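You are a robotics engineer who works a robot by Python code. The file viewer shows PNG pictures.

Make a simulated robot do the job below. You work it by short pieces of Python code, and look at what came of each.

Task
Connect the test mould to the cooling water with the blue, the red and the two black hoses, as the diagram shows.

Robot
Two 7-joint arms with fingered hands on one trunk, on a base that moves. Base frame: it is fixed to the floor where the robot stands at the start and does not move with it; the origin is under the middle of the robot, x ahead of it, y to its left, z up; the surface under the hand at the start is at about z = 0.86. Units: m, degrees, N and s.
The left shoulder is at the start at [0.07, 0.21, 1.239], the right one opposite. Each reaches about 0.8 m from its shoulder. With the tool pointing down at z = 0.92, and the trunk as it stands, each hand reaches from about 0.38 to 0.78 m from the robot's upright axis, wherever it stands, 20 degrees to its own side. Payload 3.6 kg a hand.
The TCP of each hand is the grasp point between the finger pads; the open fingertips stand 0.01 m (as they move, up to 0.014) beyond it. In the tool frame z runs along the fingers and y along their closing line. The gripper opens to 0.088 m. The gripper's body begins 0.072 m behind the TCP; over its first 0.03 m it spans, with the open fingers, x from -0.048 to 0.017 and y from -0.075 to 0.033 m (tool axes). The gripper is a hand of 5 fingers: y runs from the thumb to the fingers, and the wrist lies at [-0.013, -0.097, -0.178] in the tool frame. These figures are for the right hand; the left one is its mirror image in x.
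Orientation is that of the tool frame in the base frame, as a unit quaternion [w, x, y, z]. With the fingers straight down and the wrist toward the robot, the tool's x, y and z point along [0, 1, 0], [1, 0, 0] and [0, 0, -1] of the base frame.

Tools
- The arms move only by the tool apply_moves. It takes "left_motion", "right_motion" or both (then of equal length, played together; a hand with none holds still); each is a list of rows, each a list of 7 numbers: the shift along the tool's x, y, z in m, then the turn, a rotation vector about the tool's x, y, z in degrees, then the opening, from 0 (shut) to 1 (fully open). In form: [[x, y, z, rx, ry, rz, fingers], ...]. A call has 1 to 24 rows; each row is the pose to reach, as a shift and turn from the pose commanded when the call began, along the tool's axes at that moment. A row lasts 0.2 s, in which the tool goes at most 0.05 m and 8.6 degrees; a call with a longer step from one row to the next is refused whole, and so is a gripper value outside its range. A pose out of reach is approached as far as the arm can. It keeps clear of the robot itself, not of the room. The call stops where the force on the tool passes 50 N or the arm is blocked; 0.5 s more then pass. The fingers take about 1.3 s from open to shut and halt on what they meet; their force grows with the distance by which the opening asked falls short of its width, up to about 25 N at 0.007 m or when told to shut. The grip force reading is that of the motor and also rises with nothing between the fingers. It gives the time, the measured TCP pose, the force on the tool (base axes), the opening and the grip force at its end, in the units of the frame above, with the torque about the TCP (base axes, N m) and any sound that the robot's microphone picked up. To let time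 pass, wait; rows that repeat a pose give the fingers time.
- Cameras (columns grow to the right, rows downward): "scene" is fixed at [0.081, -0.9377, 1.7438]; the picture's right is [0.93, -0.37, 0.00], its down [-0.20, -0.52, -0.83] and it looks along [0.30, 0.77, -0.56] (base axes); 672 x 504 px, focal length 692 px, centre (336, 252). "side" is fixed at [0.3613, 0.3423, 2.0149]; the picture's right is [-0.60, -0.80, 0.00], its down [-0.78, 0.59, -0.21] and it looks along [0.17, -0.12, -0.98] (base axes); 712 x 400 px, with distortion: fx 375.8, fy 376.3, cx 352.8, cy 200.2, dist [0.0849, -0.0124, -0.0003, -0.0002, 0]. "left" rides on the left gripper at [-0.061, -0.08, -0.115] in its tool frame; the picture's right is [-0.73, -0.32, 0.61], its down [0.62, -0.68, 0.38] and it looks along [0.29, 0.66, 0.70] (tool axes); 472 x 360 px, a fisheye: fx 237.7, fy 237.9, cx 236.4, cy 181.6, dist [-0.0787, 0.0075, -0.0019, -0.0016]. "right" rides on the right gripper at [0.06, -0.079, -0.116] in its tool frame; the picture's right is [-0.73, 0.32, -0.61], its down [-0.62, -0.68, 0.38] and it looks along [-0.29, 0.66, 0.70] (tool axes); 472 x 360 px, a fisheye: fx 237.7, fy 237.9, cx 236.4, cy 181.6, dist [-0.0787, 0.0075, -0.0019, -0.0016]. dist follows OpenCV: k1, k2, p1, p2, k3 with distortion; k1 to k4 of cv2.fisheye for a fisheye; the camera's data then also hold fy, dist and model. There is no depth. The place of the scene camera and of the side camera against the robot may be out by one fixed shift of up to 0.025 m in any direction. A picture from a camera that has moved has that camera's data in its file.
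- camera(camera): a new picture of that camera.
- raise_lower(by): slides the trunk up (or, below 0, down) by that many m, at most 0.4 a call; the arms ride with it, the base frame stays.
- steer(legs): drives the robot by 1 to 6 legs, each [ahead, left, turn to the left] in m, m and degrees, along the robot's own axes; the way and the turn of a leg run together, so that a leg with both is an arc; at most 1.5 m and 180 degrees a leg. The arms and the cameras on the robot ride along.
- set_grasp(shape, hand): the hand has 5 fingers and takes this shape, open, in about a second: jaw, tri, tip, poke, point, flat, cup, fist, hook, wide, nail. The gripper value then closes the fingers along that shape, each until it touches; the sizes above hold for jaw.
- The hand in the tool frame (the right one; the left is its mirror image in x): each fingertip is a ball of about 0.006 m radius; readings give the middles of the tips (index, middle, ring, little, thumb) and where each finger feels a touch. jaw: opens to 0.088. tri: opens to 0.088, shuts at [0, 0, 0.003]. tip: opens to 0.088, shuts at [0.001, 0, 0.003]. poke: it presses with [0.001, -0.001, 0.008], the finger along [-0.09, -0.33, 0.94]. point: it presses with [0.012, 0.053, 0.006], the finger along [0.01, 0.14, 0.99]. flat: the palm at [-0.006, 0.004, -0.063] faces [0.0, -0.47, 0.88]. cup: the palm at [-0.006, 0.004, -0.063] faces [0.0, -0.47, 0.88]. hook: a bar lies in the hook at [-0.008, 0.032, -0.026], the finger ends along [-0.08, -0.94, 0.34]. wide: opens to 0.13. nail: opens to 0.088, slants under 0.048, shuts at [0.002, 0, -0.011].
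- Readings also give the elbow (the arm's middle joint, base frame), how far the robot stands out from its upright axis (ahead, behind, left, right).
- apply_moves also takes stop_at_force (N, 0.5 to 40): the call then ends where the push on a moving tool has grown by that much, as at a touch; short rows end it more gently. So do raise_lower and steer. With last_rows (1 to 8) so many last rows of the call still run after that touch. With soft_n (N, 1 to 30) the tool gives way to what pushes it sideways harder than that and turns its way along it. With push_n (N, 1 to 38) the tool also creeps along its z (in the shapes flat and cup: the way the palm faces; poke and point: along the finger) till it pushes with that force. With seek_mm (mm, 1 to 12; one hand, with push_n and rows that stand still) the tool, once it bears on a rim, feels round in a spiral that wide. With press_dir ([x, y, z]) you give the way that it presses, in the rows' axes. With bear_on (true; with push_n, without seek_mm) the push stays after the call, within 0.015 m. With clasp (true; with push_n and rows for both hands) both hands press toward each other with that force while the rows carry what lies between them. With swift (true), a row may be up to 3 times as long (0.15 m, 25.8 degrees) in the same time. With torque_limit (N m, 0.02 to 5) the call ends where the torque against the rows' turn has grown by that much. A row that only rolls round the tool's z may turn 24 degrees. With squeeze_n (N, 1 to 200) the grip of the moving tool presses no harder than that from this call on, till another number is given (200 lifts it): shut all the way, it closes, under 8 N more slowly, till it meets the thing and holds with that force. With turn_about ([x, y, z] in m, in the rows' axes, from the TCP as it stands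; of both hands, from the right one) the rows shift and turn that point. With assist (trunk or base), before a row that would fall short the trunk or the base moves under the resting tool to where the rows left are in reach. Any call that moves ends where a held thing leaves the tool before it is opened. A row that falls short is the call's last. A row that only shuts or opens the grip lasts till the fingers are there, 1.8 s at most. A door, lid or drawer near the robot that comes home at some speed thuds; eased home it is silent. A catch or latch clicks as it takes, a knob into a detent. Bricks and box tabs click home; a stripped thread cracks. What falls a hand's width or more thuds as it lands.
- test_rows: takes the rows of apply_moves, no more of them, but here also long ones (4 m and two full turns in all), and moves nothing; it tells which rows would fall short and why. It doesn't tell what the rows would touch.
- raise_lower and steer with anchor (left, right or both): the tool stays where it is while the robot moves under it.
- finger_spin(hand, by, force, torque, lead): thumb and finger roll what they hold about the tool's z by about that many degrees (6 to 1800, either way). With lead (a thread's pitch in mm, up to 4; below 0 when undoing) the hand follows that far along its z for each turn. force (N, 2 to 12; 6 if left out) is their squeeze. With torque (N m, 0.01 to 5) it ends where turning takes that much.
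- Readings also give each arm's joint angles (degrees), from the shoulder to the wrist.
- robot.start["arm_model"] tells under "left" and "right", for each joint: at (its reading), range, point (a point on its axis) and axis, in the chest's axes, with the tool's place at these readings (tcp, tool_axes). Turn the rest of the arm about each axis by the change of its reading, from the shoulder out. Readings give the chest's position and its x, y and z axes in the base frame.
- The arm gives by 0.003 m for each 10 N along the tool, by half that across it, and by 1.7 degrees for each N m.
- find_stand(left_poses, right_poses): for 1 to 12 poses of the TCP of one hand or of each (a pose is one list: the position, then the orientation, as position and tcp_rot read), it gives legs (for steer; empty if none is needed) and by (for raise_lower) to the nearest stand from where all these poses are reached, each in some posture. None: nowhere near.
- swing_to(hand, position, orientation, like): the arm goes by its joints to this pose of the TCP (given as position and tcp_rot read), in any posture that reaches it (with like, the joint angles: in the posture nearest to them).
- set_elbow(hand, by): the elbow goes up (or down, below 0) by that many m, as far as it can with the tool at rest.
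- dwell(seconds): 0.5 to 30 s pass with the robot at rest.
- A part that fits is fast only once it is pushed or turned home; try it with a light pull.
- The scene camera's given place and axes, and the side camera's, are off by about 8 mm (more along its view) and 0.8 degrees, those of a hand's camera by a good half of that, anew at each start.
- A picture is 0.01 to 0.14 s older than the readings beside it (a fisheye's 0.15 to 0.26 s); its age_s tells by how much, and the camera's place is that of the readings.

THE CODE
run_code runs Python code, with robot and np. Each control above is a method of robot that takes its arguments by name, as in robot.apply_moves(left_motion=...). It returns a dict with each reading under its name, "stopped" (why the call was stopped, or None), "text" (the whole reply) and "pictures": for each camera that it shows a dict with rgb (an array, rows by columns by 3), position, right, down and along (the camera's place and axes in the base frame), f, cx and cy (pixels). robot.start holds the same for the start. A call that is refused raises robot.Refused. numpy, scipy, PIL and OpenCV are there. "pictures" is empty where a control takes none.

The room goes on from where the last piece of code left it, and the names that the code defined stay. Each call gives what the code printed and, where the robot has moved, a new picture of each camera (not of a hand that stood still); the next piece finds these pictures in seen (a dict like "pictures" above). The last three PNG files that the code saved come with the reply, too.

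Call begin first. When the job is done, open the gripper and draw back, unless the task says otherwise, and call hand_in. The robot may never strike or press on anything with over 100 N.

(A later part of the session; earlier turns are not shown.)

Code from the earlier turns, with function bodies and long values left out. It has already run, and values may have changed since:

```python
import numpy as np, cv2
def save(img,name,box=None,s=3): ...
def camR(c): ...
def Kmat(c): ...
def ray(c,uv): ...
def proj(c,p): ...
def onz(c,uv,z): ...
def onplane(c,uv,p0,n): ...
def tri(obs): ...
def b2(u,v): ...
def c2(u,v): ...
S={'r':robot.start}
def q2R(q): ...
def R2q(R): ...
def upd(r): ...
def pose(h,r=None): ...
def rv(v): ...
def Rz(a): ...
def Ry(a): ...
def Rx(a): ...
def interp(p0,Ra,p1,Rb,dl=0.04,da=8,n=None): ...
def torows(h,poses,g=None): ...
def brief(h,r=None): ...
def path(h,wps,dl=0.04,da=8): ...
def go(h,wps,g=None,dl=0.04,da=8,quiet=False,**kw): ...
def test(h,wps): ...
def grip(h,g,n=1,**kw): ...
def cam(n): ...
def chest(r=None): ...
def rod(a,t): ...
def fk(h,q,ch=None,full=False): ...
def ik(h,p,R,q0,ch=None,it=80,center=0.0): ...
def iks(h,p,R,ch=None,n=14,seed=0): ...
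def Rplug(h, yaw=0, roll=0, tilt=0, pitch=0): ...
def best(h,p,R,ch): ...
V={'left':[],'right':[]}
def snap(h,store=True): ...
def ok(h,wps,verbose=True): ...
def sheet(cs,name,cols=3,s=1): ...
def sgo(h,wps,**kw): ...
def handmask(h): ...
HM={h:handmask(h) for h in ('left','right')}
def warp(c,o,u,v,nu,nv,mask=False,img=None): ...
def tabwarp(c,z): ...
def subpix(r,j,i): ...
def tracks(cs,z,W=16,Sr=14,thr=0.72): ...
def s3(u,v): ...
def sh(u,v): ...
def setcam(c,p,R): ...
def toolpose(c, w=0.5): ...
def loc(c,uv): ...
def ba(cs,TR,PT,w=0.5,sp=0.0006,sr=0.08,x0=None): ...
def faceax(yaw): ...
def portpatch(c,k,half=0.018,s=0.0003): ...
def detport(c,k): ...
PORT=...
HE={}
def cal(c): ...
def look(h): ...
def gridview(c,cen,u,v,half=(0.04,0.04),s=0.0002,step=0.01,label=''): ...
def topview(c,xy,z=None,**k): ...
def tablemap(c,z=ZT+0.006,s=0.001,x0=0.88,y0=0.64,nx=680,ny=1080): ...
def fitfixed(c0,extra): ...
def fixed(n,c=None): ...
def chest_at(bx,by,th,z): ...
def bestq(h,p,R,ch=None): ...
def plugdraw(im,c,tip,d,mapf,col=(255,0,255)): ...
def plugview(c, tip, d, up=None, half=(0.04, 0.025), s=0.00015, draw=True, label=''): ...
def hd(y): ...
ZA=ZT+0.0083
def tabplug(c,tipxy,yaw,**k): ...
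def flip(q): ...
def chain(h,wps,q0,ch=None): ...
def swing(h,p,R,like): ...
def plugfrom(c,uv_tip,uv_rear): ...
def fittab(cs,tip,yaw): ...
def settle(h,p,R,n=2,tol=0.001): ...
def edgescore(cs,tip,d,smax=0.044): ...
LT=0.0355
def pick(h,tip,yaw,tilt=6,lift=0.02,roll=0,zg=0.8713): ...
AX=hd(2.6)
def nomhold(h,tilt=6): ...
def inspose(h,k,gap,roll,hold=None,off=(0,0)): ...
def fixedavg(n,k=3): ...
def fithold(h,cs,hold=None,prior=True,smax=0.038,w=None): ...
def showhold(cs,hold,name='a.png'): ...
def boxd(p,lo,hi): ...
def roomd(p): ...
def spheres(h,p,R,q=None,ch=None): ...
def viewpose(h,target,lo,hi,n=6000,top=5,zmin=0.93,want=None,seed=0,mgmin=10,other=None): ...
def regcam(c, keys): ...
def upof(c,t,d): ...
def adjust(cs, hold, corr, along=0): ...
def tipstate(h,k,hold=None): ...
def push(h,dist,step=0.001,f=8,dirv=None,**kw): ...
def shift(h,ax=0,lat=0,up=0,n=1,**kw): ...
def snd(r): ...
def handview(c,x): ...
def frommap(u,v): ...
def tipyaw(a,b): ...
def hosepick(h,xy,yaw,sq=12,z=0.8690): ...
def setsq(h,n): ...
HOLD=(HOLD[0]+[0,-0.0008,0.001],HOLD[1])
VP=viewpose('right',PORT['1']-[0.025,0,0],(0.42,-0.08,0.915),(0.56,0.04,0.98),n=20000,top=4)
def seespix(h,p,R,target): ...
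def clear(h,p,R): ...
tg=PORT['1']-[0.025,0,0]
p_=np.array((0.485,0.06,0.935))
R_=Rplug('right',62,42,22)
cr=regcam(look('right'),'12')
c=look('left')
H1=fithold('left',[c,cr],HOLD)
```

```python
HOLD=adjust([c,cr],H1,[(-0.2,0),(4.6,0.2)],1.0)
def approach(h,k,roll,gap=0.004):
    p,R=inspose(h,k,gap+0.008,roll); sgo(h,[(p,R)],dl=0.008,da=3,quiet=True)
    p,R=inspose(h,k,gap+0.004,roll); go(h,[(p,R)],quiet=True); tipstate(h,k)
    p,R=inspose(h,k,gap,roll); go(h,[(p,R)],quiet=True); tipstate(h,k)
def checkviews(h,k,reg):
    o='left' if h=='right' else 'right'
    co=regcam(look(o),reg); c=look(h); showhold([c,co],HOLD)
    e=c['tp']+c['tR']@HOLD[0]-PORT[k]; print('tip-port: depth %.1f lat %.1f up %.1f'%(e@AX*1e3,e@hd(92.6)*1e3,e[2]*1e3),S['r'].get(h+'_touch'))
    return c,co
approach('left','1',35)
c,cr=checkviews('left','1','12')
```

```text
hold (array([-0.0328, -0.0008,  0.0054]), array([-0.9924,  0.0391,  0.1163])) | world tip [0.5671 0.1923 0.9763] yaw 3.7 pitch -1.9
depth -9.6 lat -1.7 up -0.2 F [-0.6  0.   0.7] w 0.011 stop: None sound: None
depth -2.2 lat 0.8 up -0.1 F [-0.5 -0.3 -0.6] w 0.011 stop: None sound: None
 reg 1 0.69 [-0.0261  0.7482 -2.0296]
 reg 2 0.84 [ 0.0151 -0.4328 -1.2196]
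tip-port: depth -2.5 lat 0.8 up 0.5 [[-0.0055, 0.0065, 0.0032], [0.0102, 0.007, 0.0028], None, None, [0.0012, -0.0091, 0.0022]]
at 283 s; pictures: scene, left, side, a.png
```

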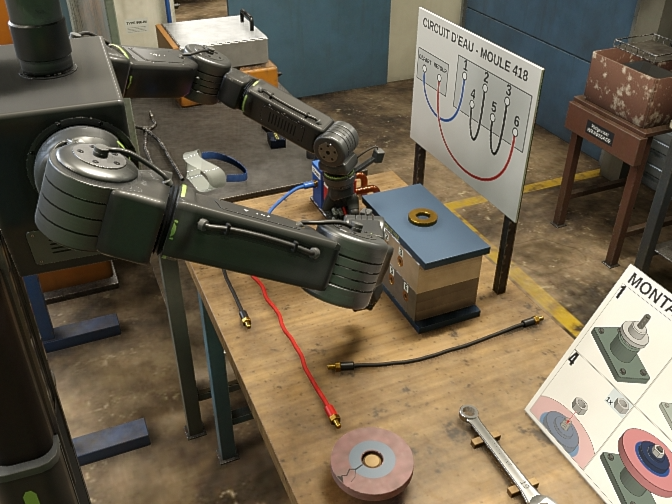

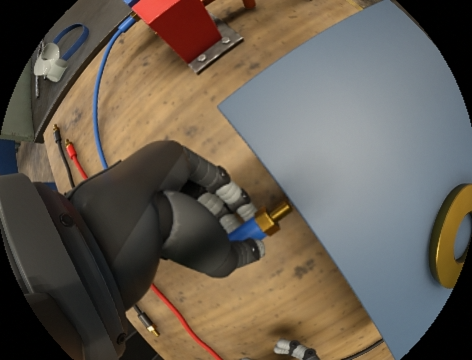

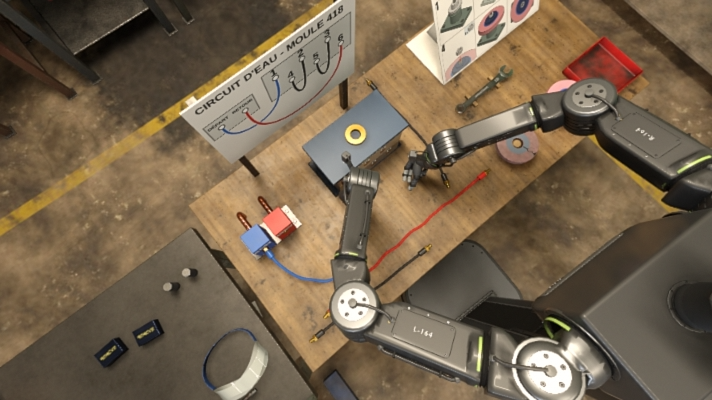

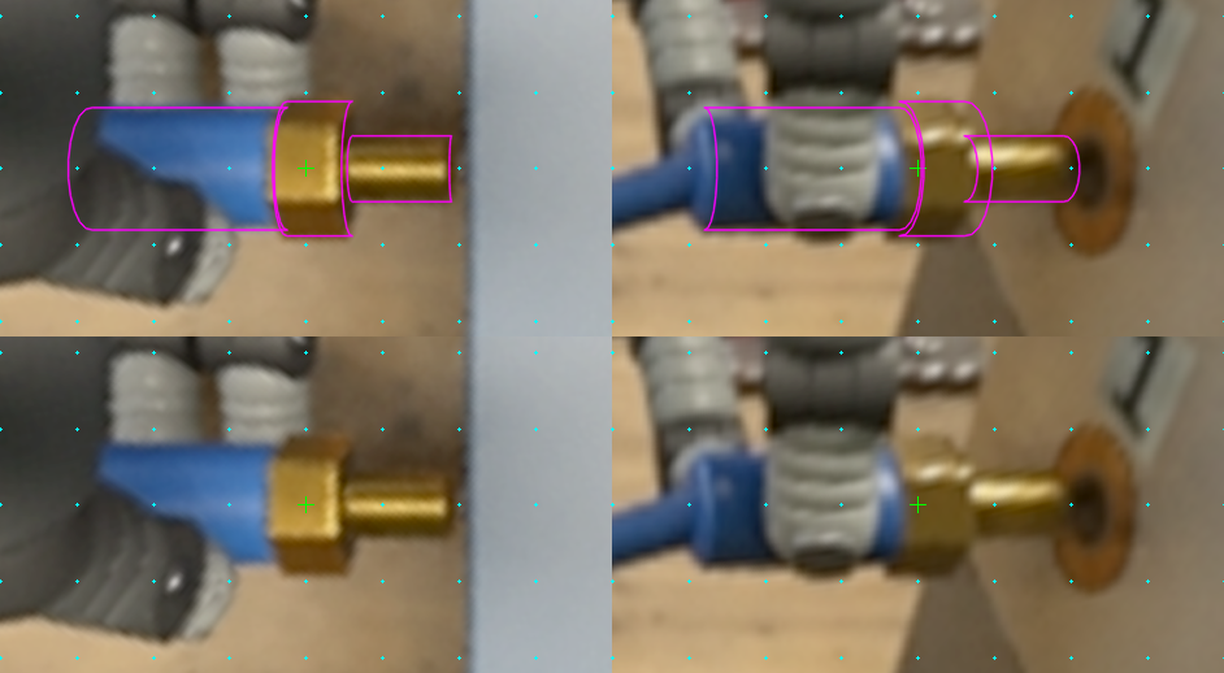

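```python
def tiperr(h,k):
    p,R=pose(h); e=p+R@HOLD[0]-PORT[k]; return np.array([e@AX,e@hd(92.6),e[2]])*1e3
def seat(h,k,fmax=28,nmax=20,off=(0,0)):
    full=False
    for i in range(nmax):
        e=tiperr(h,k); F=np.array(S['r'][h+'_force']); fa=-F@AX
        if fa>fmax: print('force limit'); return False
        if e[0]<2.5 and fa>8: print('on the rim'); return False
        if e[0]>23: print('too deep'); return False
        cl=np.clip(-0.5*(e[1]-off[0]),-1,1); cu=np.clip(-0.5*(e[2]-off[1]),-1,1)
        if F@hd(92.6)*cl<0 and abs(F@hd(92.6))>5: cl=0
        if F[2]*cu<0 and abs(F[2])>5: cu=0
        kw={}
        if not full and e[0]>3: kw['squeeze_n']=200; full=True
        r=shift(h,2.0 if e[0]<3 else 2.5,cl,cu,n=2,**kw); tipstate(h,k)
        if snd(r): return True
        if r['stopped']: return False
    return False
res=seat('left','1'); print(res)
c,cr=checkviews('left','1','2')
```

```text
depth 0.5 lat -0.7 up -0.0 F [-1.2  0.4 -1.3] w 0.011 stop: None sound: None
depth 0.9 lat -0.8 up 0.7 F [ 0.4  0.8 -0.9] w 0.0112 stop: None sound: None
depth 3.5 lat 0.7 up 0.5 F [-0.1  0.2 -0.9] w 0.0112 stop: None sound: None
depth 4.2 lat -0.7 up 0.7 F [-1.4  1.8 -0.5] w 0.0105 stop: None sound: None
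depth 7.1 lat 1.5 up -1.3 F [-5.5  0.4 -0.9] w 0.0105 stop: None sound: None
depth 8.9 lat 0.3 up 0.3 F [-6.   1.  -0.7] w 0.01 stop: None sound: None
depth 9.3 lat 0.7 up 0.3 F [-7.  -0.7 -1.6] w 0.01 stop: None sound: None
depth 11.4 lat -0.3 up -1.8 F [-13.9   1.3   0.2] w 0.01 stop: None sound: None
depth 11.7 lat -0.7 up 0.5 F [-16.5   0.3  -0.3] w 0.01 stop: None sound: None
depth 13.2 lat 0.7 up 0.6 F [-14.1  -0.5   0.6] w 0.0102 stop: None sound: None
depth 18.8 lat 0.3 up 1.9 F [-14.1   0.5   1. ] w 0.0103 stop: None sound: None
   SOUND ['heard: snap']
True
 reg 2 0.83 [-0.0039  0.1116  0.1458]
tip-port: depth 16.8 lat 0.3 up 0.2 [[-0.0066, 0.0074, 0.0029], [0.0031, 0.0067, 0.0015], None, None, [0.0034, -0.0088, 0.0021]]
at 293 s; pictures: scene, left, side, a.png
```

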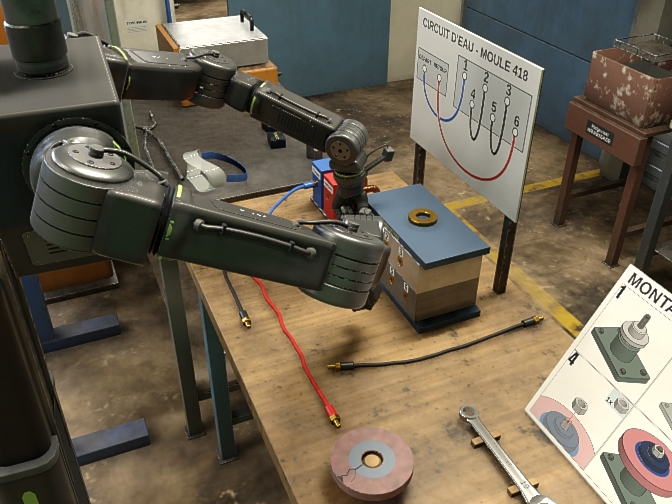

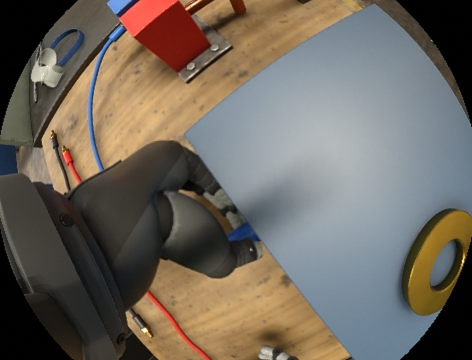

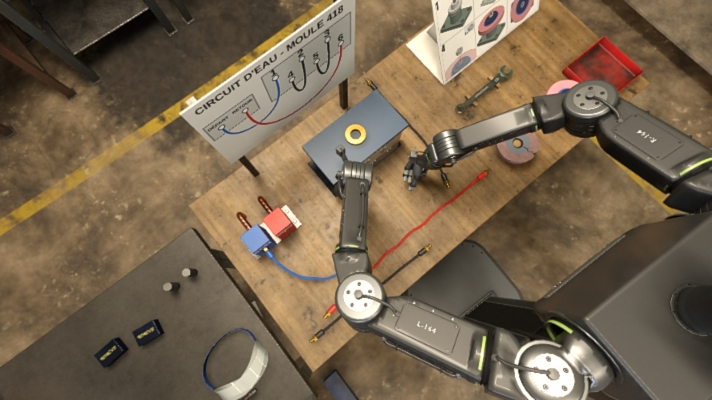

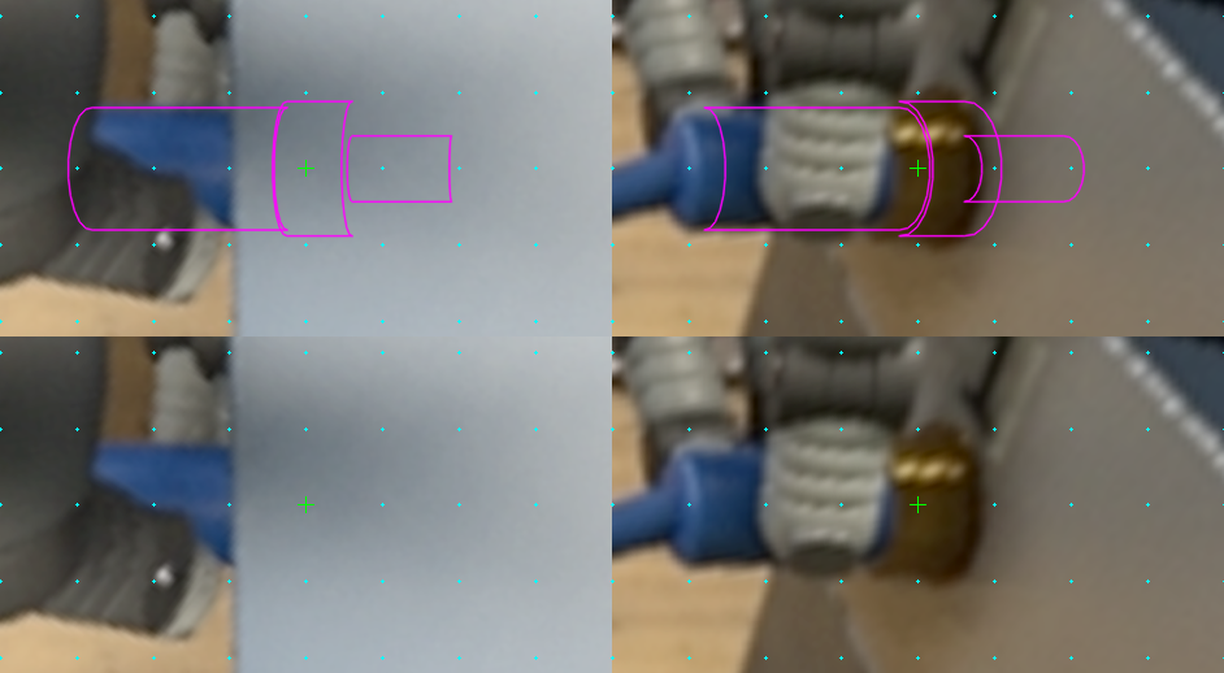

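```python
def finish(h,k,op=0.34,back=True):
    pulled=False
    for i in range(9):
        fa=np.array(S['r'][h+'_force'])@AX
        if fa>3.5: pulled=True; break
        r=shift(h,-2.5 if fa<-6 else -1.5,0,0); snd(r)
    tipstate(h,k); print('pull held:',pulled)
    shift(h,1.5,0,0); r=grip(h,op,2); snd(r); brief(h)
    if back:
        p,R=pose(h)
        r=sgo(h,[(p-R[:,2]*0.025-AX*0.004,R),(p-R[:,2]*0.035-AX*0.05+[0,0,0.035],R)],dl=0.012,quiet=True); snd(r)
def showport(cs,k,name='a.png'):
    sheet([plugview(x,PORT[k]+AX*0.0145,AX,upof(x,PORT[k],AX),label=k) for x in cs],name,len(cs),1.3)
finish('left','1')
cr=regcam(look('right'),'2'); c=look('left'); showport([c,cr],'1')
sgo('right',[((0.46,-0.12,1.02),Rplug('right',80,20,8)),((0.45,-0.34,1.14),Rplug('right',100,0,0))])
sgo('left',[((0.47,0.30,1.12),Rplug('left',-30,25,6))])
save(tablemap(fixed('side')),'b.png',None,1)
```

```text
depth 14.6 lat -0.5 up 0.8 F [ 3.6 -0.5  2. ] w 0.0096 stop: None sound: None
pull held: True
left t 298.8 p [0.5769 0.1938 0.9767] F [0.0, -0.4, -0.8] T [0.02, -0.02, 0.03] w 0.0314 gf 0.1 J [69.2, 37.9, -92.8, 77.3, 70.3, -68.0, 138.7] stop: None
 reg 2 0.87 [-0.0137  0.3929 -0.1178]
right t 305.7 p [ 0.4506 -0.3415  1.1379] F [-0.4, -0.5, -0.6] T [0.0, 0.02, 0.01] w 0.0321 gf 0.1 J [100.6, 88.7, -111.8, 124.3, -116.9, 48.3, -144.3] stop: None
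   err 0.0026 0.24
left t 307.4 p [0.4725 0.301  1.1187] F [-0.2, -0.1, -0.1] T [-0.01, -0.03, -0.02] w 0.0314 gf 0.1 J [101.0, 66.9, -113.4, 112.4, 75.2, -74.9, 111.2] stop: None
   err 0.0030 0.34
at 307 s; pictures: scene, right, left, side, a.png, b.png
```

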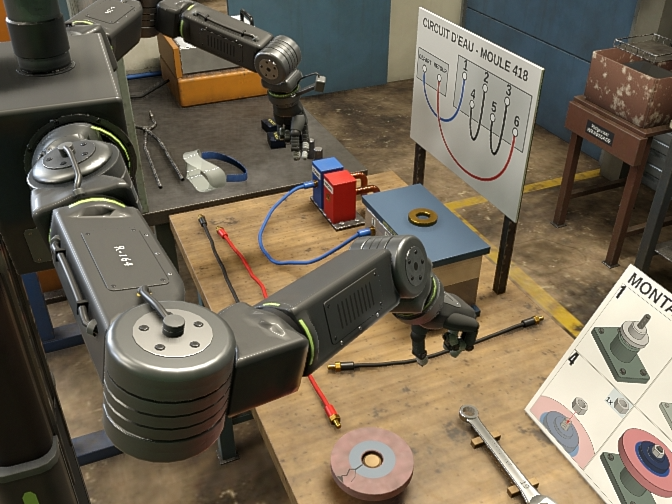

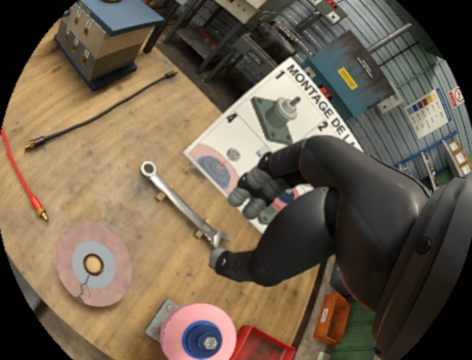

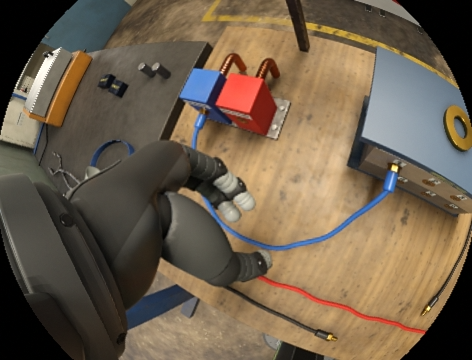

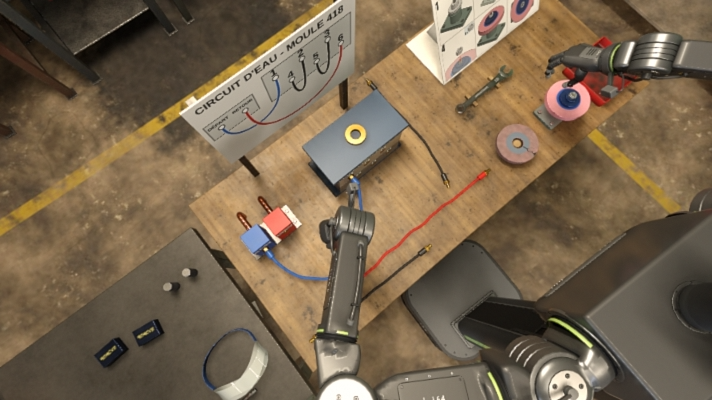

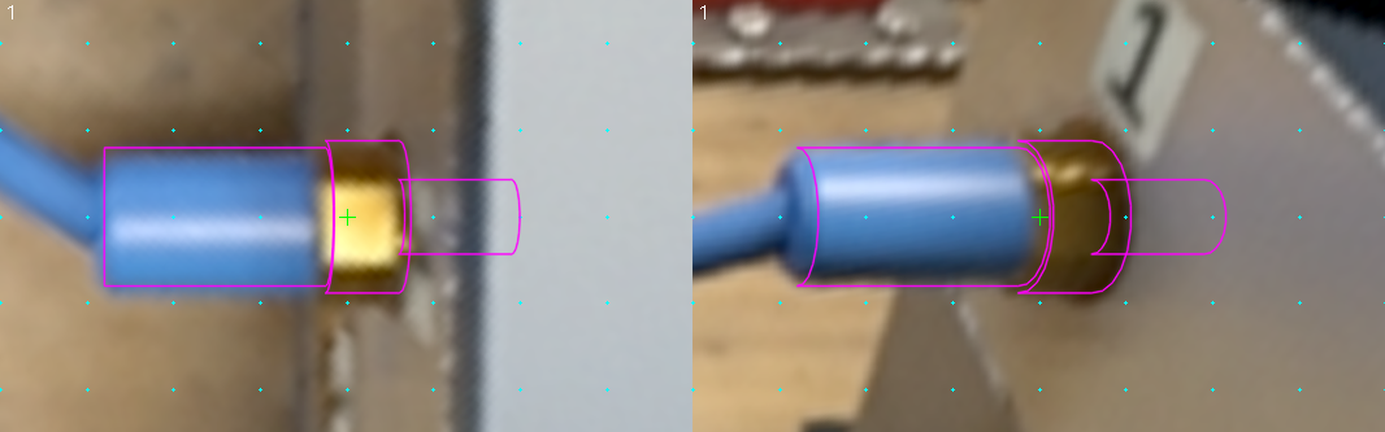

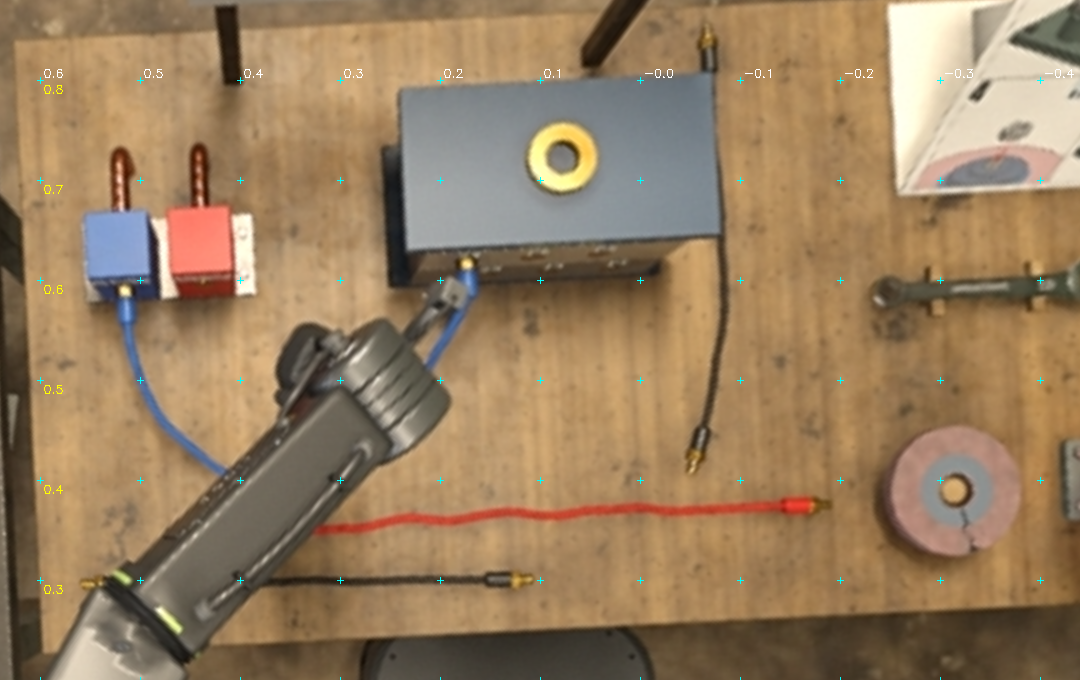

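```python
def mgn(h,p,e,b,z=1.38): return round(best(h,p,Rplug(h,*e),chest_at(*b,z))[0])
tp=lambda k:PORT[k]-AX*0.02
for b in [(0,0.08,0),(0.04,0.08,0),(0,0.15,0),(0.04,0.15,0),(0.04,0.15,-12),(0.04,0.15,12),(0.04,0.22,0),(0,0.22,0)]:
    print(b,'R4',[mgn('right',tp('4'),(2.6,ro,6),b) for ro in (38,46)],'R5',[[mgn('right',tp('5'),(2.6,ro,ti),b) for ro in (12,18,35)] for ti in (5,12)])
for b in [(0,0,0),(0,-0.1,0),(0,-0.2,0),(-0.06,-0.1,0),(-0.08,0,0)]:
    print(b,'L6',[mgn('left',tp('6'),(2.6,ro,6),b) for ro in (12,18,35)],'L2',[mgn('left',tp('2'),(2.6,ro,6),b) for ro in (12,18)],'L5',[mgn('left',tp('5'),(2.6,ro,6),b) for ro in (12,18)],'redR',mgn('left',(0.375,-0.155,0.871),(-90,0,6),b),'blk2R',mgn('left',(0.30,0.142,0.871),(-90,0,6),b),mgn('right',(0.30,0.142,0.871),(90,0,0),b))
```

```text
(0, 0.08, 0) R4 [-99, 6] R5 [[-99, -99, 16], [-99, 2, 21]]
(0.04, 0.08, 0) R4 [16, 22] R5 [[5, 9, 22], [7, 11, 24]]
(0, 0.15, 0) R4 [23, 27] R5 [[8, 12, 24], [11, 15, 27]]
(0.04, 0.15, 0) R4 [25, 31] R5 [[9, 13, 25], [10, 15, 26]]
(0.04, 0.15, -12) R4 [8, 13] R5 [[-99, 4, 17], [4, 9, 21]]
(0.04, 0.15, 12) R4 [27, 33] R5 [[11, 15, 26], [12, 15, 27]]
(0.04, 0.22, 0) R4 [27, 33] R5 [[12, 16, 26], [13, 17, 28]]
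(0, 0.22, 0) R4 [27, 31] R5 [[12, 15, 26], [14, 18, 29]]
(0, 0, 0) L6 [-99, 11, 24] L2 [10, 13] L5 [10, 14] redR 8 blk2R 18 1
(0, -0.1, 0) L6 [12, 16, 26] L2 [12, 15] L5 [14, 18] redR 8 blk2R 28 -99
(0, -0.2, 0) L6 [15, 19, 28] L2 [15, 18] L5 [18, 21] redR 13 blk2R 35 -99
(-0.06, -0.1, 0) L6 [-99, -99, -99] L2 [12, 15] L5 [-99, -99] redR 17 blk2R 34 -99
(-0.08, 0, 0) L6 [-99, -99, -99] L2 [-99, -99] L5 [-99, -99] redR 13 blk2R 24 7
at 307 s; pictures: none, as the robot has not moved
```

```python
sgo('left',[((0.42,0.50,0.99),Rplug('left',-50,20,6))])
c=look('left')
tip,yaw=tipyaw((149,556),(198,548)); print(tip,yaw)
tip,yaw=fittab([c],tip,yaw); save(tabplug(c,tip,yaw,half=(0.06,0.05),s=0.0002),'a.png',None,1.3)
g=tip-hd(yaw)*LT; g[2]=0.8708; Rg=Rplug('left',yaw,0,6)
for z in (1.33,1.38):
    ch=chest_at(0.004,0,0,z); print('z',z)
    for mg,q,el in iks('left',g,Rg,ch,n=20)[:4]:
        print(' >',round(mg),q.round(),el.round(2))
        chain('left',[(g,Rg),(g+[0.03,0,0.09],Rplug('left',yaw-20,10,6)),(PORT['R']-[0.07,0,-0.02],Rplug('left',2.6,18,6)),(PORT['R']-[0.02,0,0],Rplug('left',2.6,18,6))],q,ch)
```

```text
left t 309.4 p [0.4184 0.4985 0.9903] F [-0.7, 0.0, 0.2] T [-0.02, 0.0, -0.01] w 0.0314 gf 0.1 J [84.4, 83.1, -118.6, 91.5, 73.6, -41.7, 62.1] stop: None
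   err 0.0022 0.46
[0.324  0.491  0.8688] 99.27260177720032
plug [0.324  0.4912 0.8688] 100.3 score 818
z 1.33
 > 16 [ 76.   0. 129.  73.  53.  65. -45.] [0.36 0.23 1.24]
0 [0.3304 0.4562 0.8708] 16 [ 76.   0. 129.  73.  53.  65. -45.] [0.36 0.23 1.24]
1 [0.3604 0.4562 0.9608] 15 [ 94.  -8. 129.  96.  54.  49. -71.] [0.38 0.19 1.33]
2 [0.5127 0.4319 0.9501] 12 [  93.   -8.  131.   83.   75.   31. -150.] [0.38 0.19 1.33]
3 [0.5627 0.4319 0.9301] 17 [  83.   -6.  122.   64.   70.   39. -134.] [0.37 0.2  1.28]
 > 15 [  75.   -1.  127.   73. -124.  -66.  134.] [0.36 0.23 1.23]
0 [0.3304 0.4562 0.8708] 15 [  75.   -1.  127.   73. -124.  -66.  134.] [0.36 0.23 1.23]
1 [0.3604 0.4562 0.9608] 14 [  92.   -9.  127.   96. -123.  -50.  108.] [0.38 0.18 1.32]
2 [0.5127 0.4319 0.9501] 11 [  91.  -10.  128.   83. -102.  -34.   28.] [0.38 0.18 1.32]
3 [0.5627 0.4319 0.9301] 16 [  82.   -7.  120.   64. -107.  -41.   45.] [0.37 0.2  1.27]
 > 5 [  76.   58. -130.   73.  -71.   76.   20.] [0.24 0.46 1.27]
0 [0.3304 0.4562 0.8708] 6 [  76.   58. -130.   73.  -71.   75.   20.] [0.24 0.46 1.27]
1 [0.3604 0.4562 0.9608] 1 [  97.   70. -134.   96.  -89.   80.   18.] [0.2  0.49 1.33]
2 [0.5127 0.4319 0.9501] 2 [  86.   60. -119.   83. -110.   63.  -51.] [0.25 0.46 1.3 ]
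3 [0.5627 0.4319 0.9301] 21 [  80.   49. -116.   64. -103.   60.  -59.] [0.29 0.42 1.28]
 > 5 [  75.   59. -128.   73.  108.  -76. -160.] [0.24 0.46 1.27]
0 [0.3304 0.4562 0.8708] 5 [  75.   59. -128.   73.  108.  -76. -160.] [0.24 0.46 1.27]
1 [0.3604 0.4562 0.9608] 1 [  97.   70. -134.   96.   91.  -80. -162.] [0.2  0.49 1.33]
2 [0.5127 0.4319 0.9501] -99 [ 104.   53. -147.   85.   84.  -49. -172.] [0.27 0.44 1.36]
3 [0.5627 0.4319 0.9301] -99 [  93.   47. -140.   70.   87.  -50. -172.] [0.3  0.42 1.32]
z 1.38
 > 14 [ 67.   2. 128.  61.  57.  67. -40.] [0.35 0.25 1.24]
0 [0.3304 0.4562 0.8708] 14 [ 67.   2. 128.  61.  57.  67. -40.] [0.35 0.25 1.24]
1 [0.3604 0.4562 0.9608] 15 [ 85.  -8. 128.  90.  61.  49. -70.] [0.38 0.19 1.33]
2 [0.5127 0.4319 0.9501] 13 [  83.   -8.  128.   76.   81.   32. -149.] [0.37 0.19 1.33]
3 [0.5627 0.4319 0.9301] 19 [  74.   -4.  118.   55.   74.   40. -129.] [0.36 0.21 1.28]
 > 13 [  66.    2.  126.   61. -120.  -68.  139.] [0.34 0.24 1.24]
0 [0.3304 0.4562 0.8708] 13 [  66.    2.  126.   61. -120.  -68.  139.] [0.34 0.24 1.24]
1 [0.3604 0.4562 0.9608] 15 [  83.   -8.  126.   90. -117.  -50.  109.] [0.37 0.19 1.33]
2 [0.5127 0.4319 0.9501] 12 [ 82.  -9. 125.  76. -97. -34.  31.] [0.37 0.19 1.32]
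3 [0.5627 0.4319 0.9301] 18 [  73.   -5.  116.   55. -104.  -41.   50.] [0.36 0.21 1.28]
 > 9 [  66.   52. -126.   61.  -68.   72.   15.] [0.25 0.43 1.28]
0 [0.3304 0.4562 0.8708] 9 [  66.   52. -126.   61.  -68.   72.   15.] [0.25 0.43 1.28]
1 [0.3604 0.4562 0.9608] 7 [  85.   66. -129.   90.  -90.   74.   17.] [0.22 0.48 1.35]
2 [0.5127 0.4319 0.9501] 8 [  76.   56. -116.   76. -111.   58.  -50.] [0.26 0.45 1.32]
3 [0.5627 0.4319 0.9301] 25 [  71.   44. -112.   55. -104.   56.  -61.] [0.29 0.4  1.29]
 > 7 [  64.   52. -122.   61.  109.  -74. -164.] [0.25 0.44 1.28]
0 [0.3304 0.4562 0.8708] 7 [  64.   52. -122.   61.  109.  -74. -164.] [0.25 0.44 1.28]
1 [0.3604 0.4562 0.9608] 7 [  85.   66. -128.   90.   90.  -74. -163.] [0.22 0.48 1.35]
2 [0.5127 0.4319 0.9501] -99 [  95.   48. -147.   78.   85.  -43. -172.] [0.29 0.43 1.38]
3 [0.5627 0.4319 0.9301] -99 [  83.   43. -137.   61.   88.  -46. -172.] [0.3  0.4  1.33]
at 310 s; pictures: scene, left, side, a.png
```

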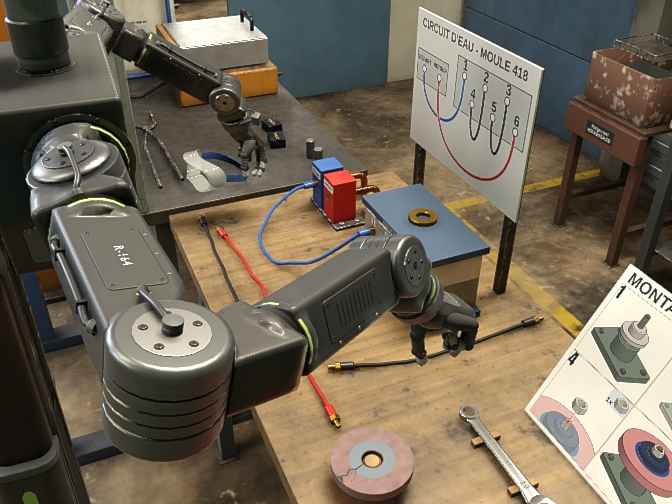

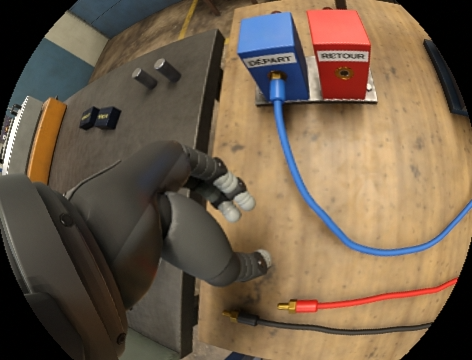

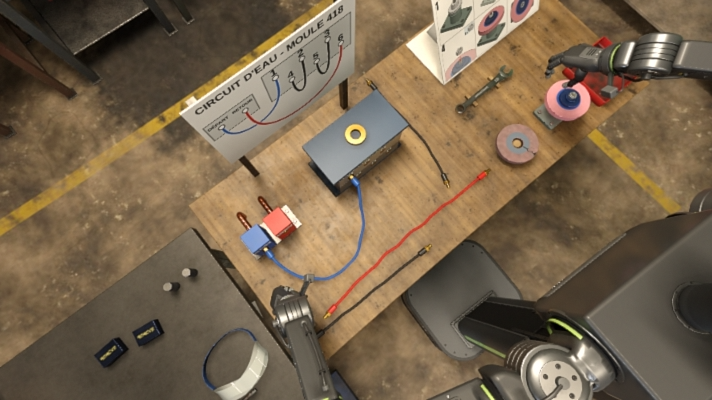

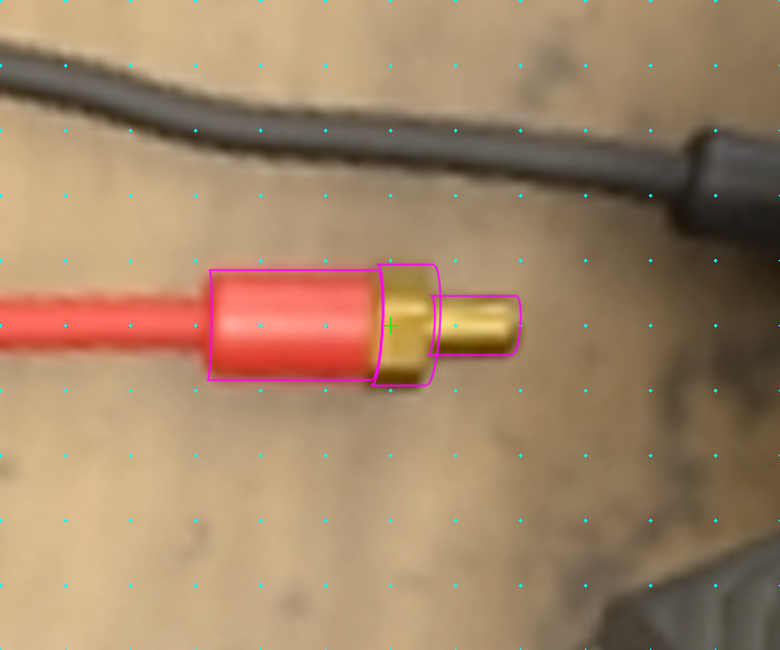

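```python
tip=tip-hd(yaw)*0.001; g=tip-hd(yaw)*LT; g[2]=0.8708; Rg=Rplug('left',yaw,0,6)
sgo('left',[((0.42,0.44,1.06),Rplug('left',-30,25,6))],quiet=True)
r=upd(robot.raise_lower(by=1.398-S['r']['chest position'][2])); print(r['chest position'],r['trunk travel left (down, up)'])
p,R=pose('left'); swing('left',p,R,flip(S['r']['left_joint angles']))
wp=[((0.38,0.47,0.99),Rplug('left',30,25,6)),(g+[0,0,0.07],Rplug('left',yaw-15,15,6)),(g+[0,0,0.035],Rg)]
print(ok('left',wp+[(g,Rg),(g+[0,0,0.03],Rg),(g+[0.03,0,0.09],Rplug('left',yaw-20,15,6)),(PORT['R']-[0.07,0,-0.02],Rplug('left',2.6,18,6)),(PORT['R']-[0.02,0,0],Rplug('left',2.6,18,6))]))
sgo('left',wp,g=0.28)
c=look('left'); t2,y2=fittab([c],tip,yaw); save(tabplug(c,t2,y2,half=(0.06,0.05),s=0.0002),'a.png',None,1.3)
```

```text
[0.0015, 0.0012, 1.3952] [-0.934, 0.006]
left t 316.2 p [0.4181 0.4404 1.0853] F [0.6, 0.9, -0.1] T [0.01, 0.03, 0.01] w 0.0314 gf 0.0 J [86.3, 86.0, -107.0, 105.9, -108.5, 64.1, -91.1] stop: None
True
left t 321.3 p [0.333  0.4553 0.9045] F [0.3, -0.6, 0.1] T [0.01, -0.02, 0.01] w 0.024 gf 0.2 J [64.7, 55.5, -118.0, 65.9, -74.8, 76.3, 18.4] stop: None
   err 0.0028 0.34
plug [0.3242 0.4923 0.8688] 100.2 score 501
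at 322 s; pictures: scene, right, left, side, a.png
```

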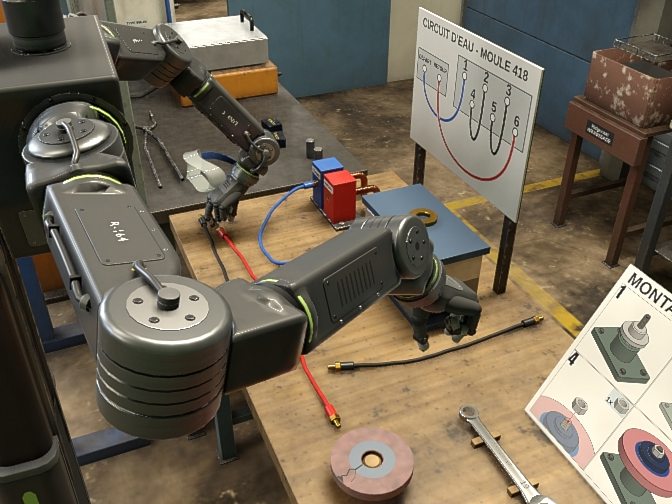

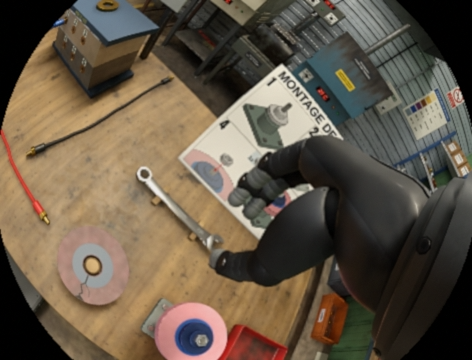

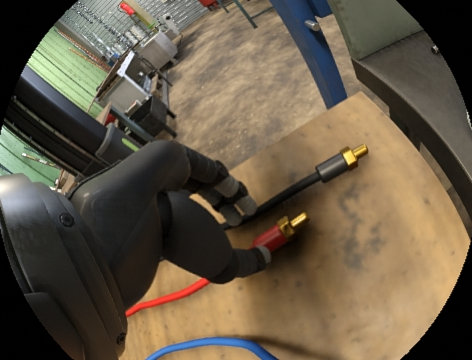

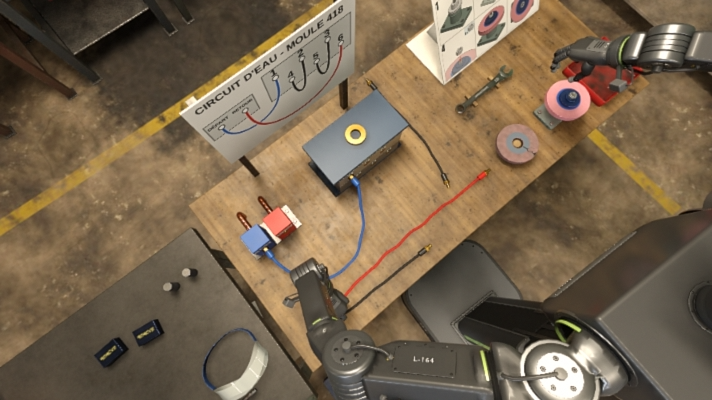

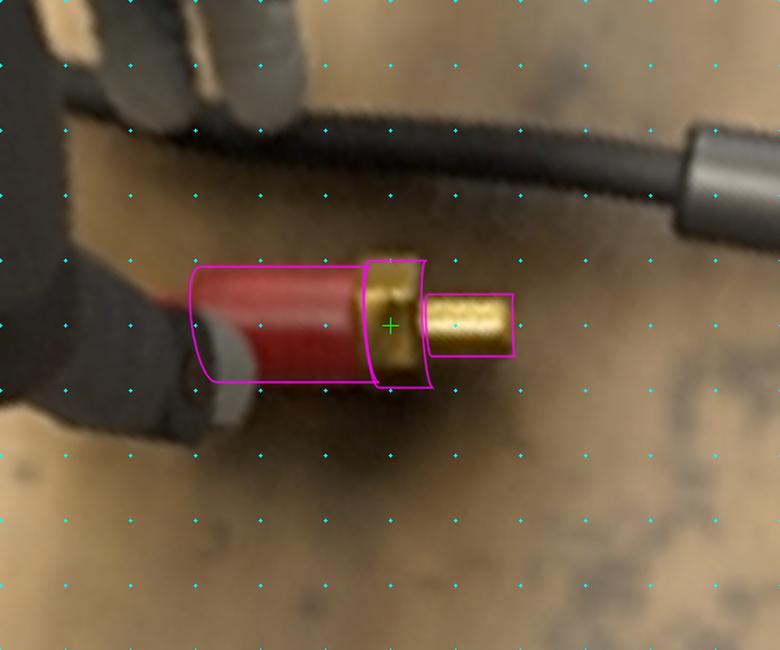

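```python
setsq('left',18)
r=pick('left',(0.3238,0.4915,ZA),100.2,lift=0.025,zg=0.8708)
HOLD0=(np.array([-0.0335,-0.0008,0.0056]),np.array([-0.993,0.025,0.112])); HOLD=HOLD0
p,R=inspose('left','R',0.03,15)
r=sgo('left',[((0.355,0.455,0.955),Rplug('left',80,15,6)),((0.45,0.43,0.965),Rplug('left',25,18,6)),(p+[-0.01,0,0.02],R),(p,R)],dl=0.02,da=6); print(r.get('left_touch'))
c=look('left'); sc=fixedavg('scene'); showhold([c,sc],HOLD)
```

```text
left t 326.7 p [0.3306 0.4552 0.8695] F [0.0, 0.1, 0.6] T [-0.03, -0.02, -0.02] w 0.0114 gf 18.0 J [59.1, 50.6, -117.1, 57.4, -73.2, 73.6, 15.2] stop: None
[[-0.0071, 0.0069, 0.0028], [0.0073, 0.0081, 0.0019], None, None, [0.0003, -0.0079, 0.0007]]
left t 328.1 p [0.3302 0.456  0.8951] F [-0.6, -0.7, -0.6] T [-0.05, -0.02, 0.02] w 0.0106 gf 18.3 J [63.0, 54.5, -117.5, 64.4, -75.1, 75.3, 18.3] stop: None
   err 0.0011 0.00
[[-0.0073, 0.0067, 0.0013], [0.0067, 0.0081, 0.0019], None, None, [0.0002, -0.0079, 0.0009]]
left t 333.1 p [0.5182 0.4299 0.9303] F [0.3, -0.6, -0.8] T [-0.01, 0.02, 0.05] w 0.0105 gf 17.5 J [74.9, 49.7, -122.6, 69.9, -113.5, 51.8, -45.4] stop: None
   err 0.0018 0.33
[[-0.0085, 0.0063, 0.0022], [0.005, 0.0077, 0.0017], None, None, [-0.001, -0.0096, 0.0]]
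at 334 s; pictures: scene, left, side, a.png
```

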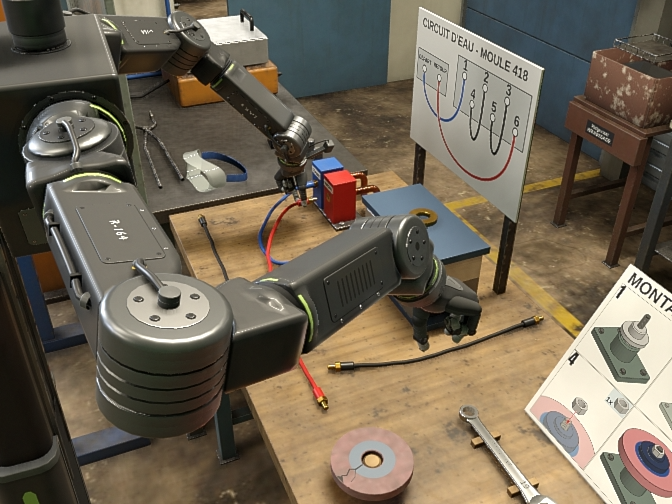

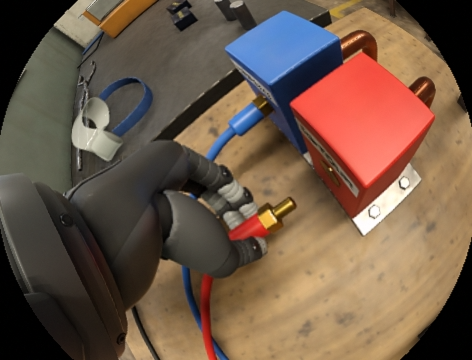

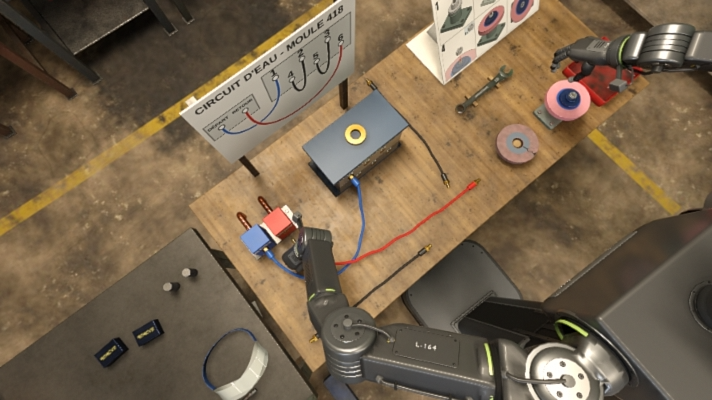

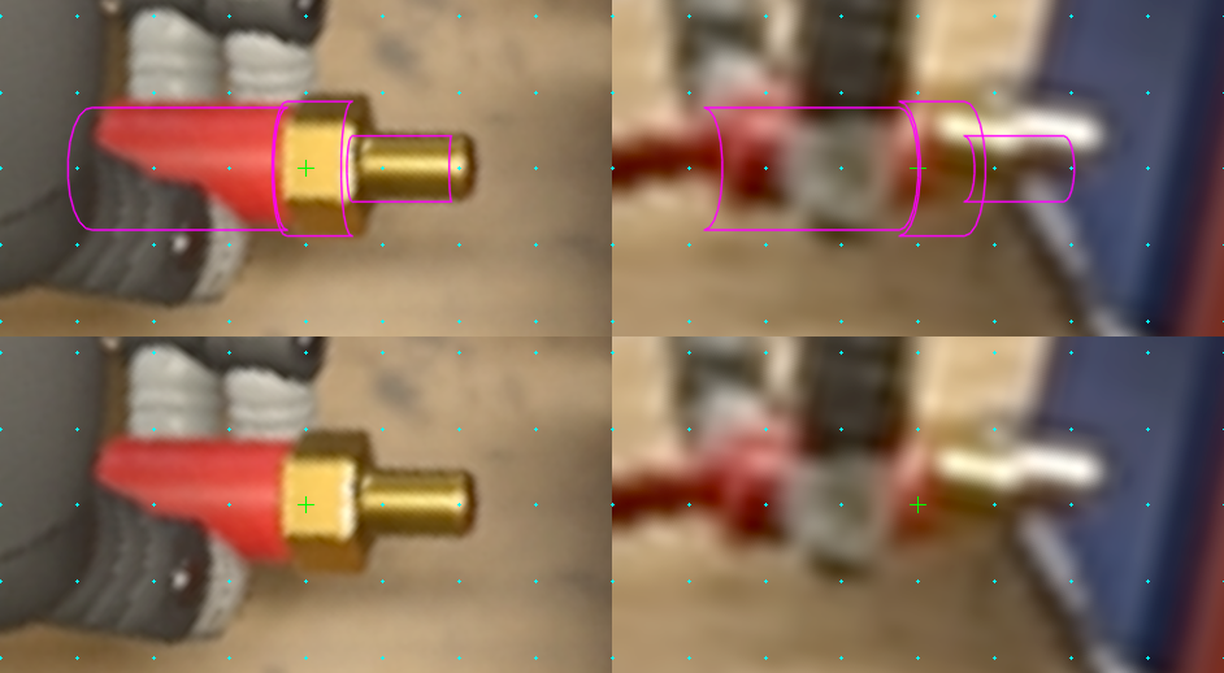

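```python
HOLD=adjust([c,sc],HOLD,[(0.3,0.8),(1.3,1.3)],1.7)
approach('left','R',15)
c=look('left'); sc=fixedavg('scene'); showhold([c,sc],HOLD)
e=c['tp']+c['tR']@HOLD[0]-PORT['R']; print(e@AX,e@hd(92.6),e[2],S['r'].get('left_touch'),S['r']['left_mean force'])
```

```text
hold (array([-0.0354, -0.0013,  0.0043]), array([-0.9943,  0.0073,  0.1068])) | world tip [0.5539 0.4299 0.9309] yaw 1.4 pitch 1.0
depth -7.2 lat 0.8 up -0.6 F [ 0.5 -0.4 -0.2] w 0.0105 stop: None sound: None
depth -5.2 lat 1.7 up 0.7 F [ 0.5  0.4 -0.8] w 0.0105 stop: None sound: None
-0.004589013800538796 -0.00035875102133697026 -0.0005500448020978599 [[-0.0085, 0.0071, 0.0022], [0.0065, 0.0079, 0.0018], None, None, [-0.0014, -0.0095, 0.0006]] [-0.18, -0.22, -0.44]
at 338 s; pictures: scene, left, side, a.png
```

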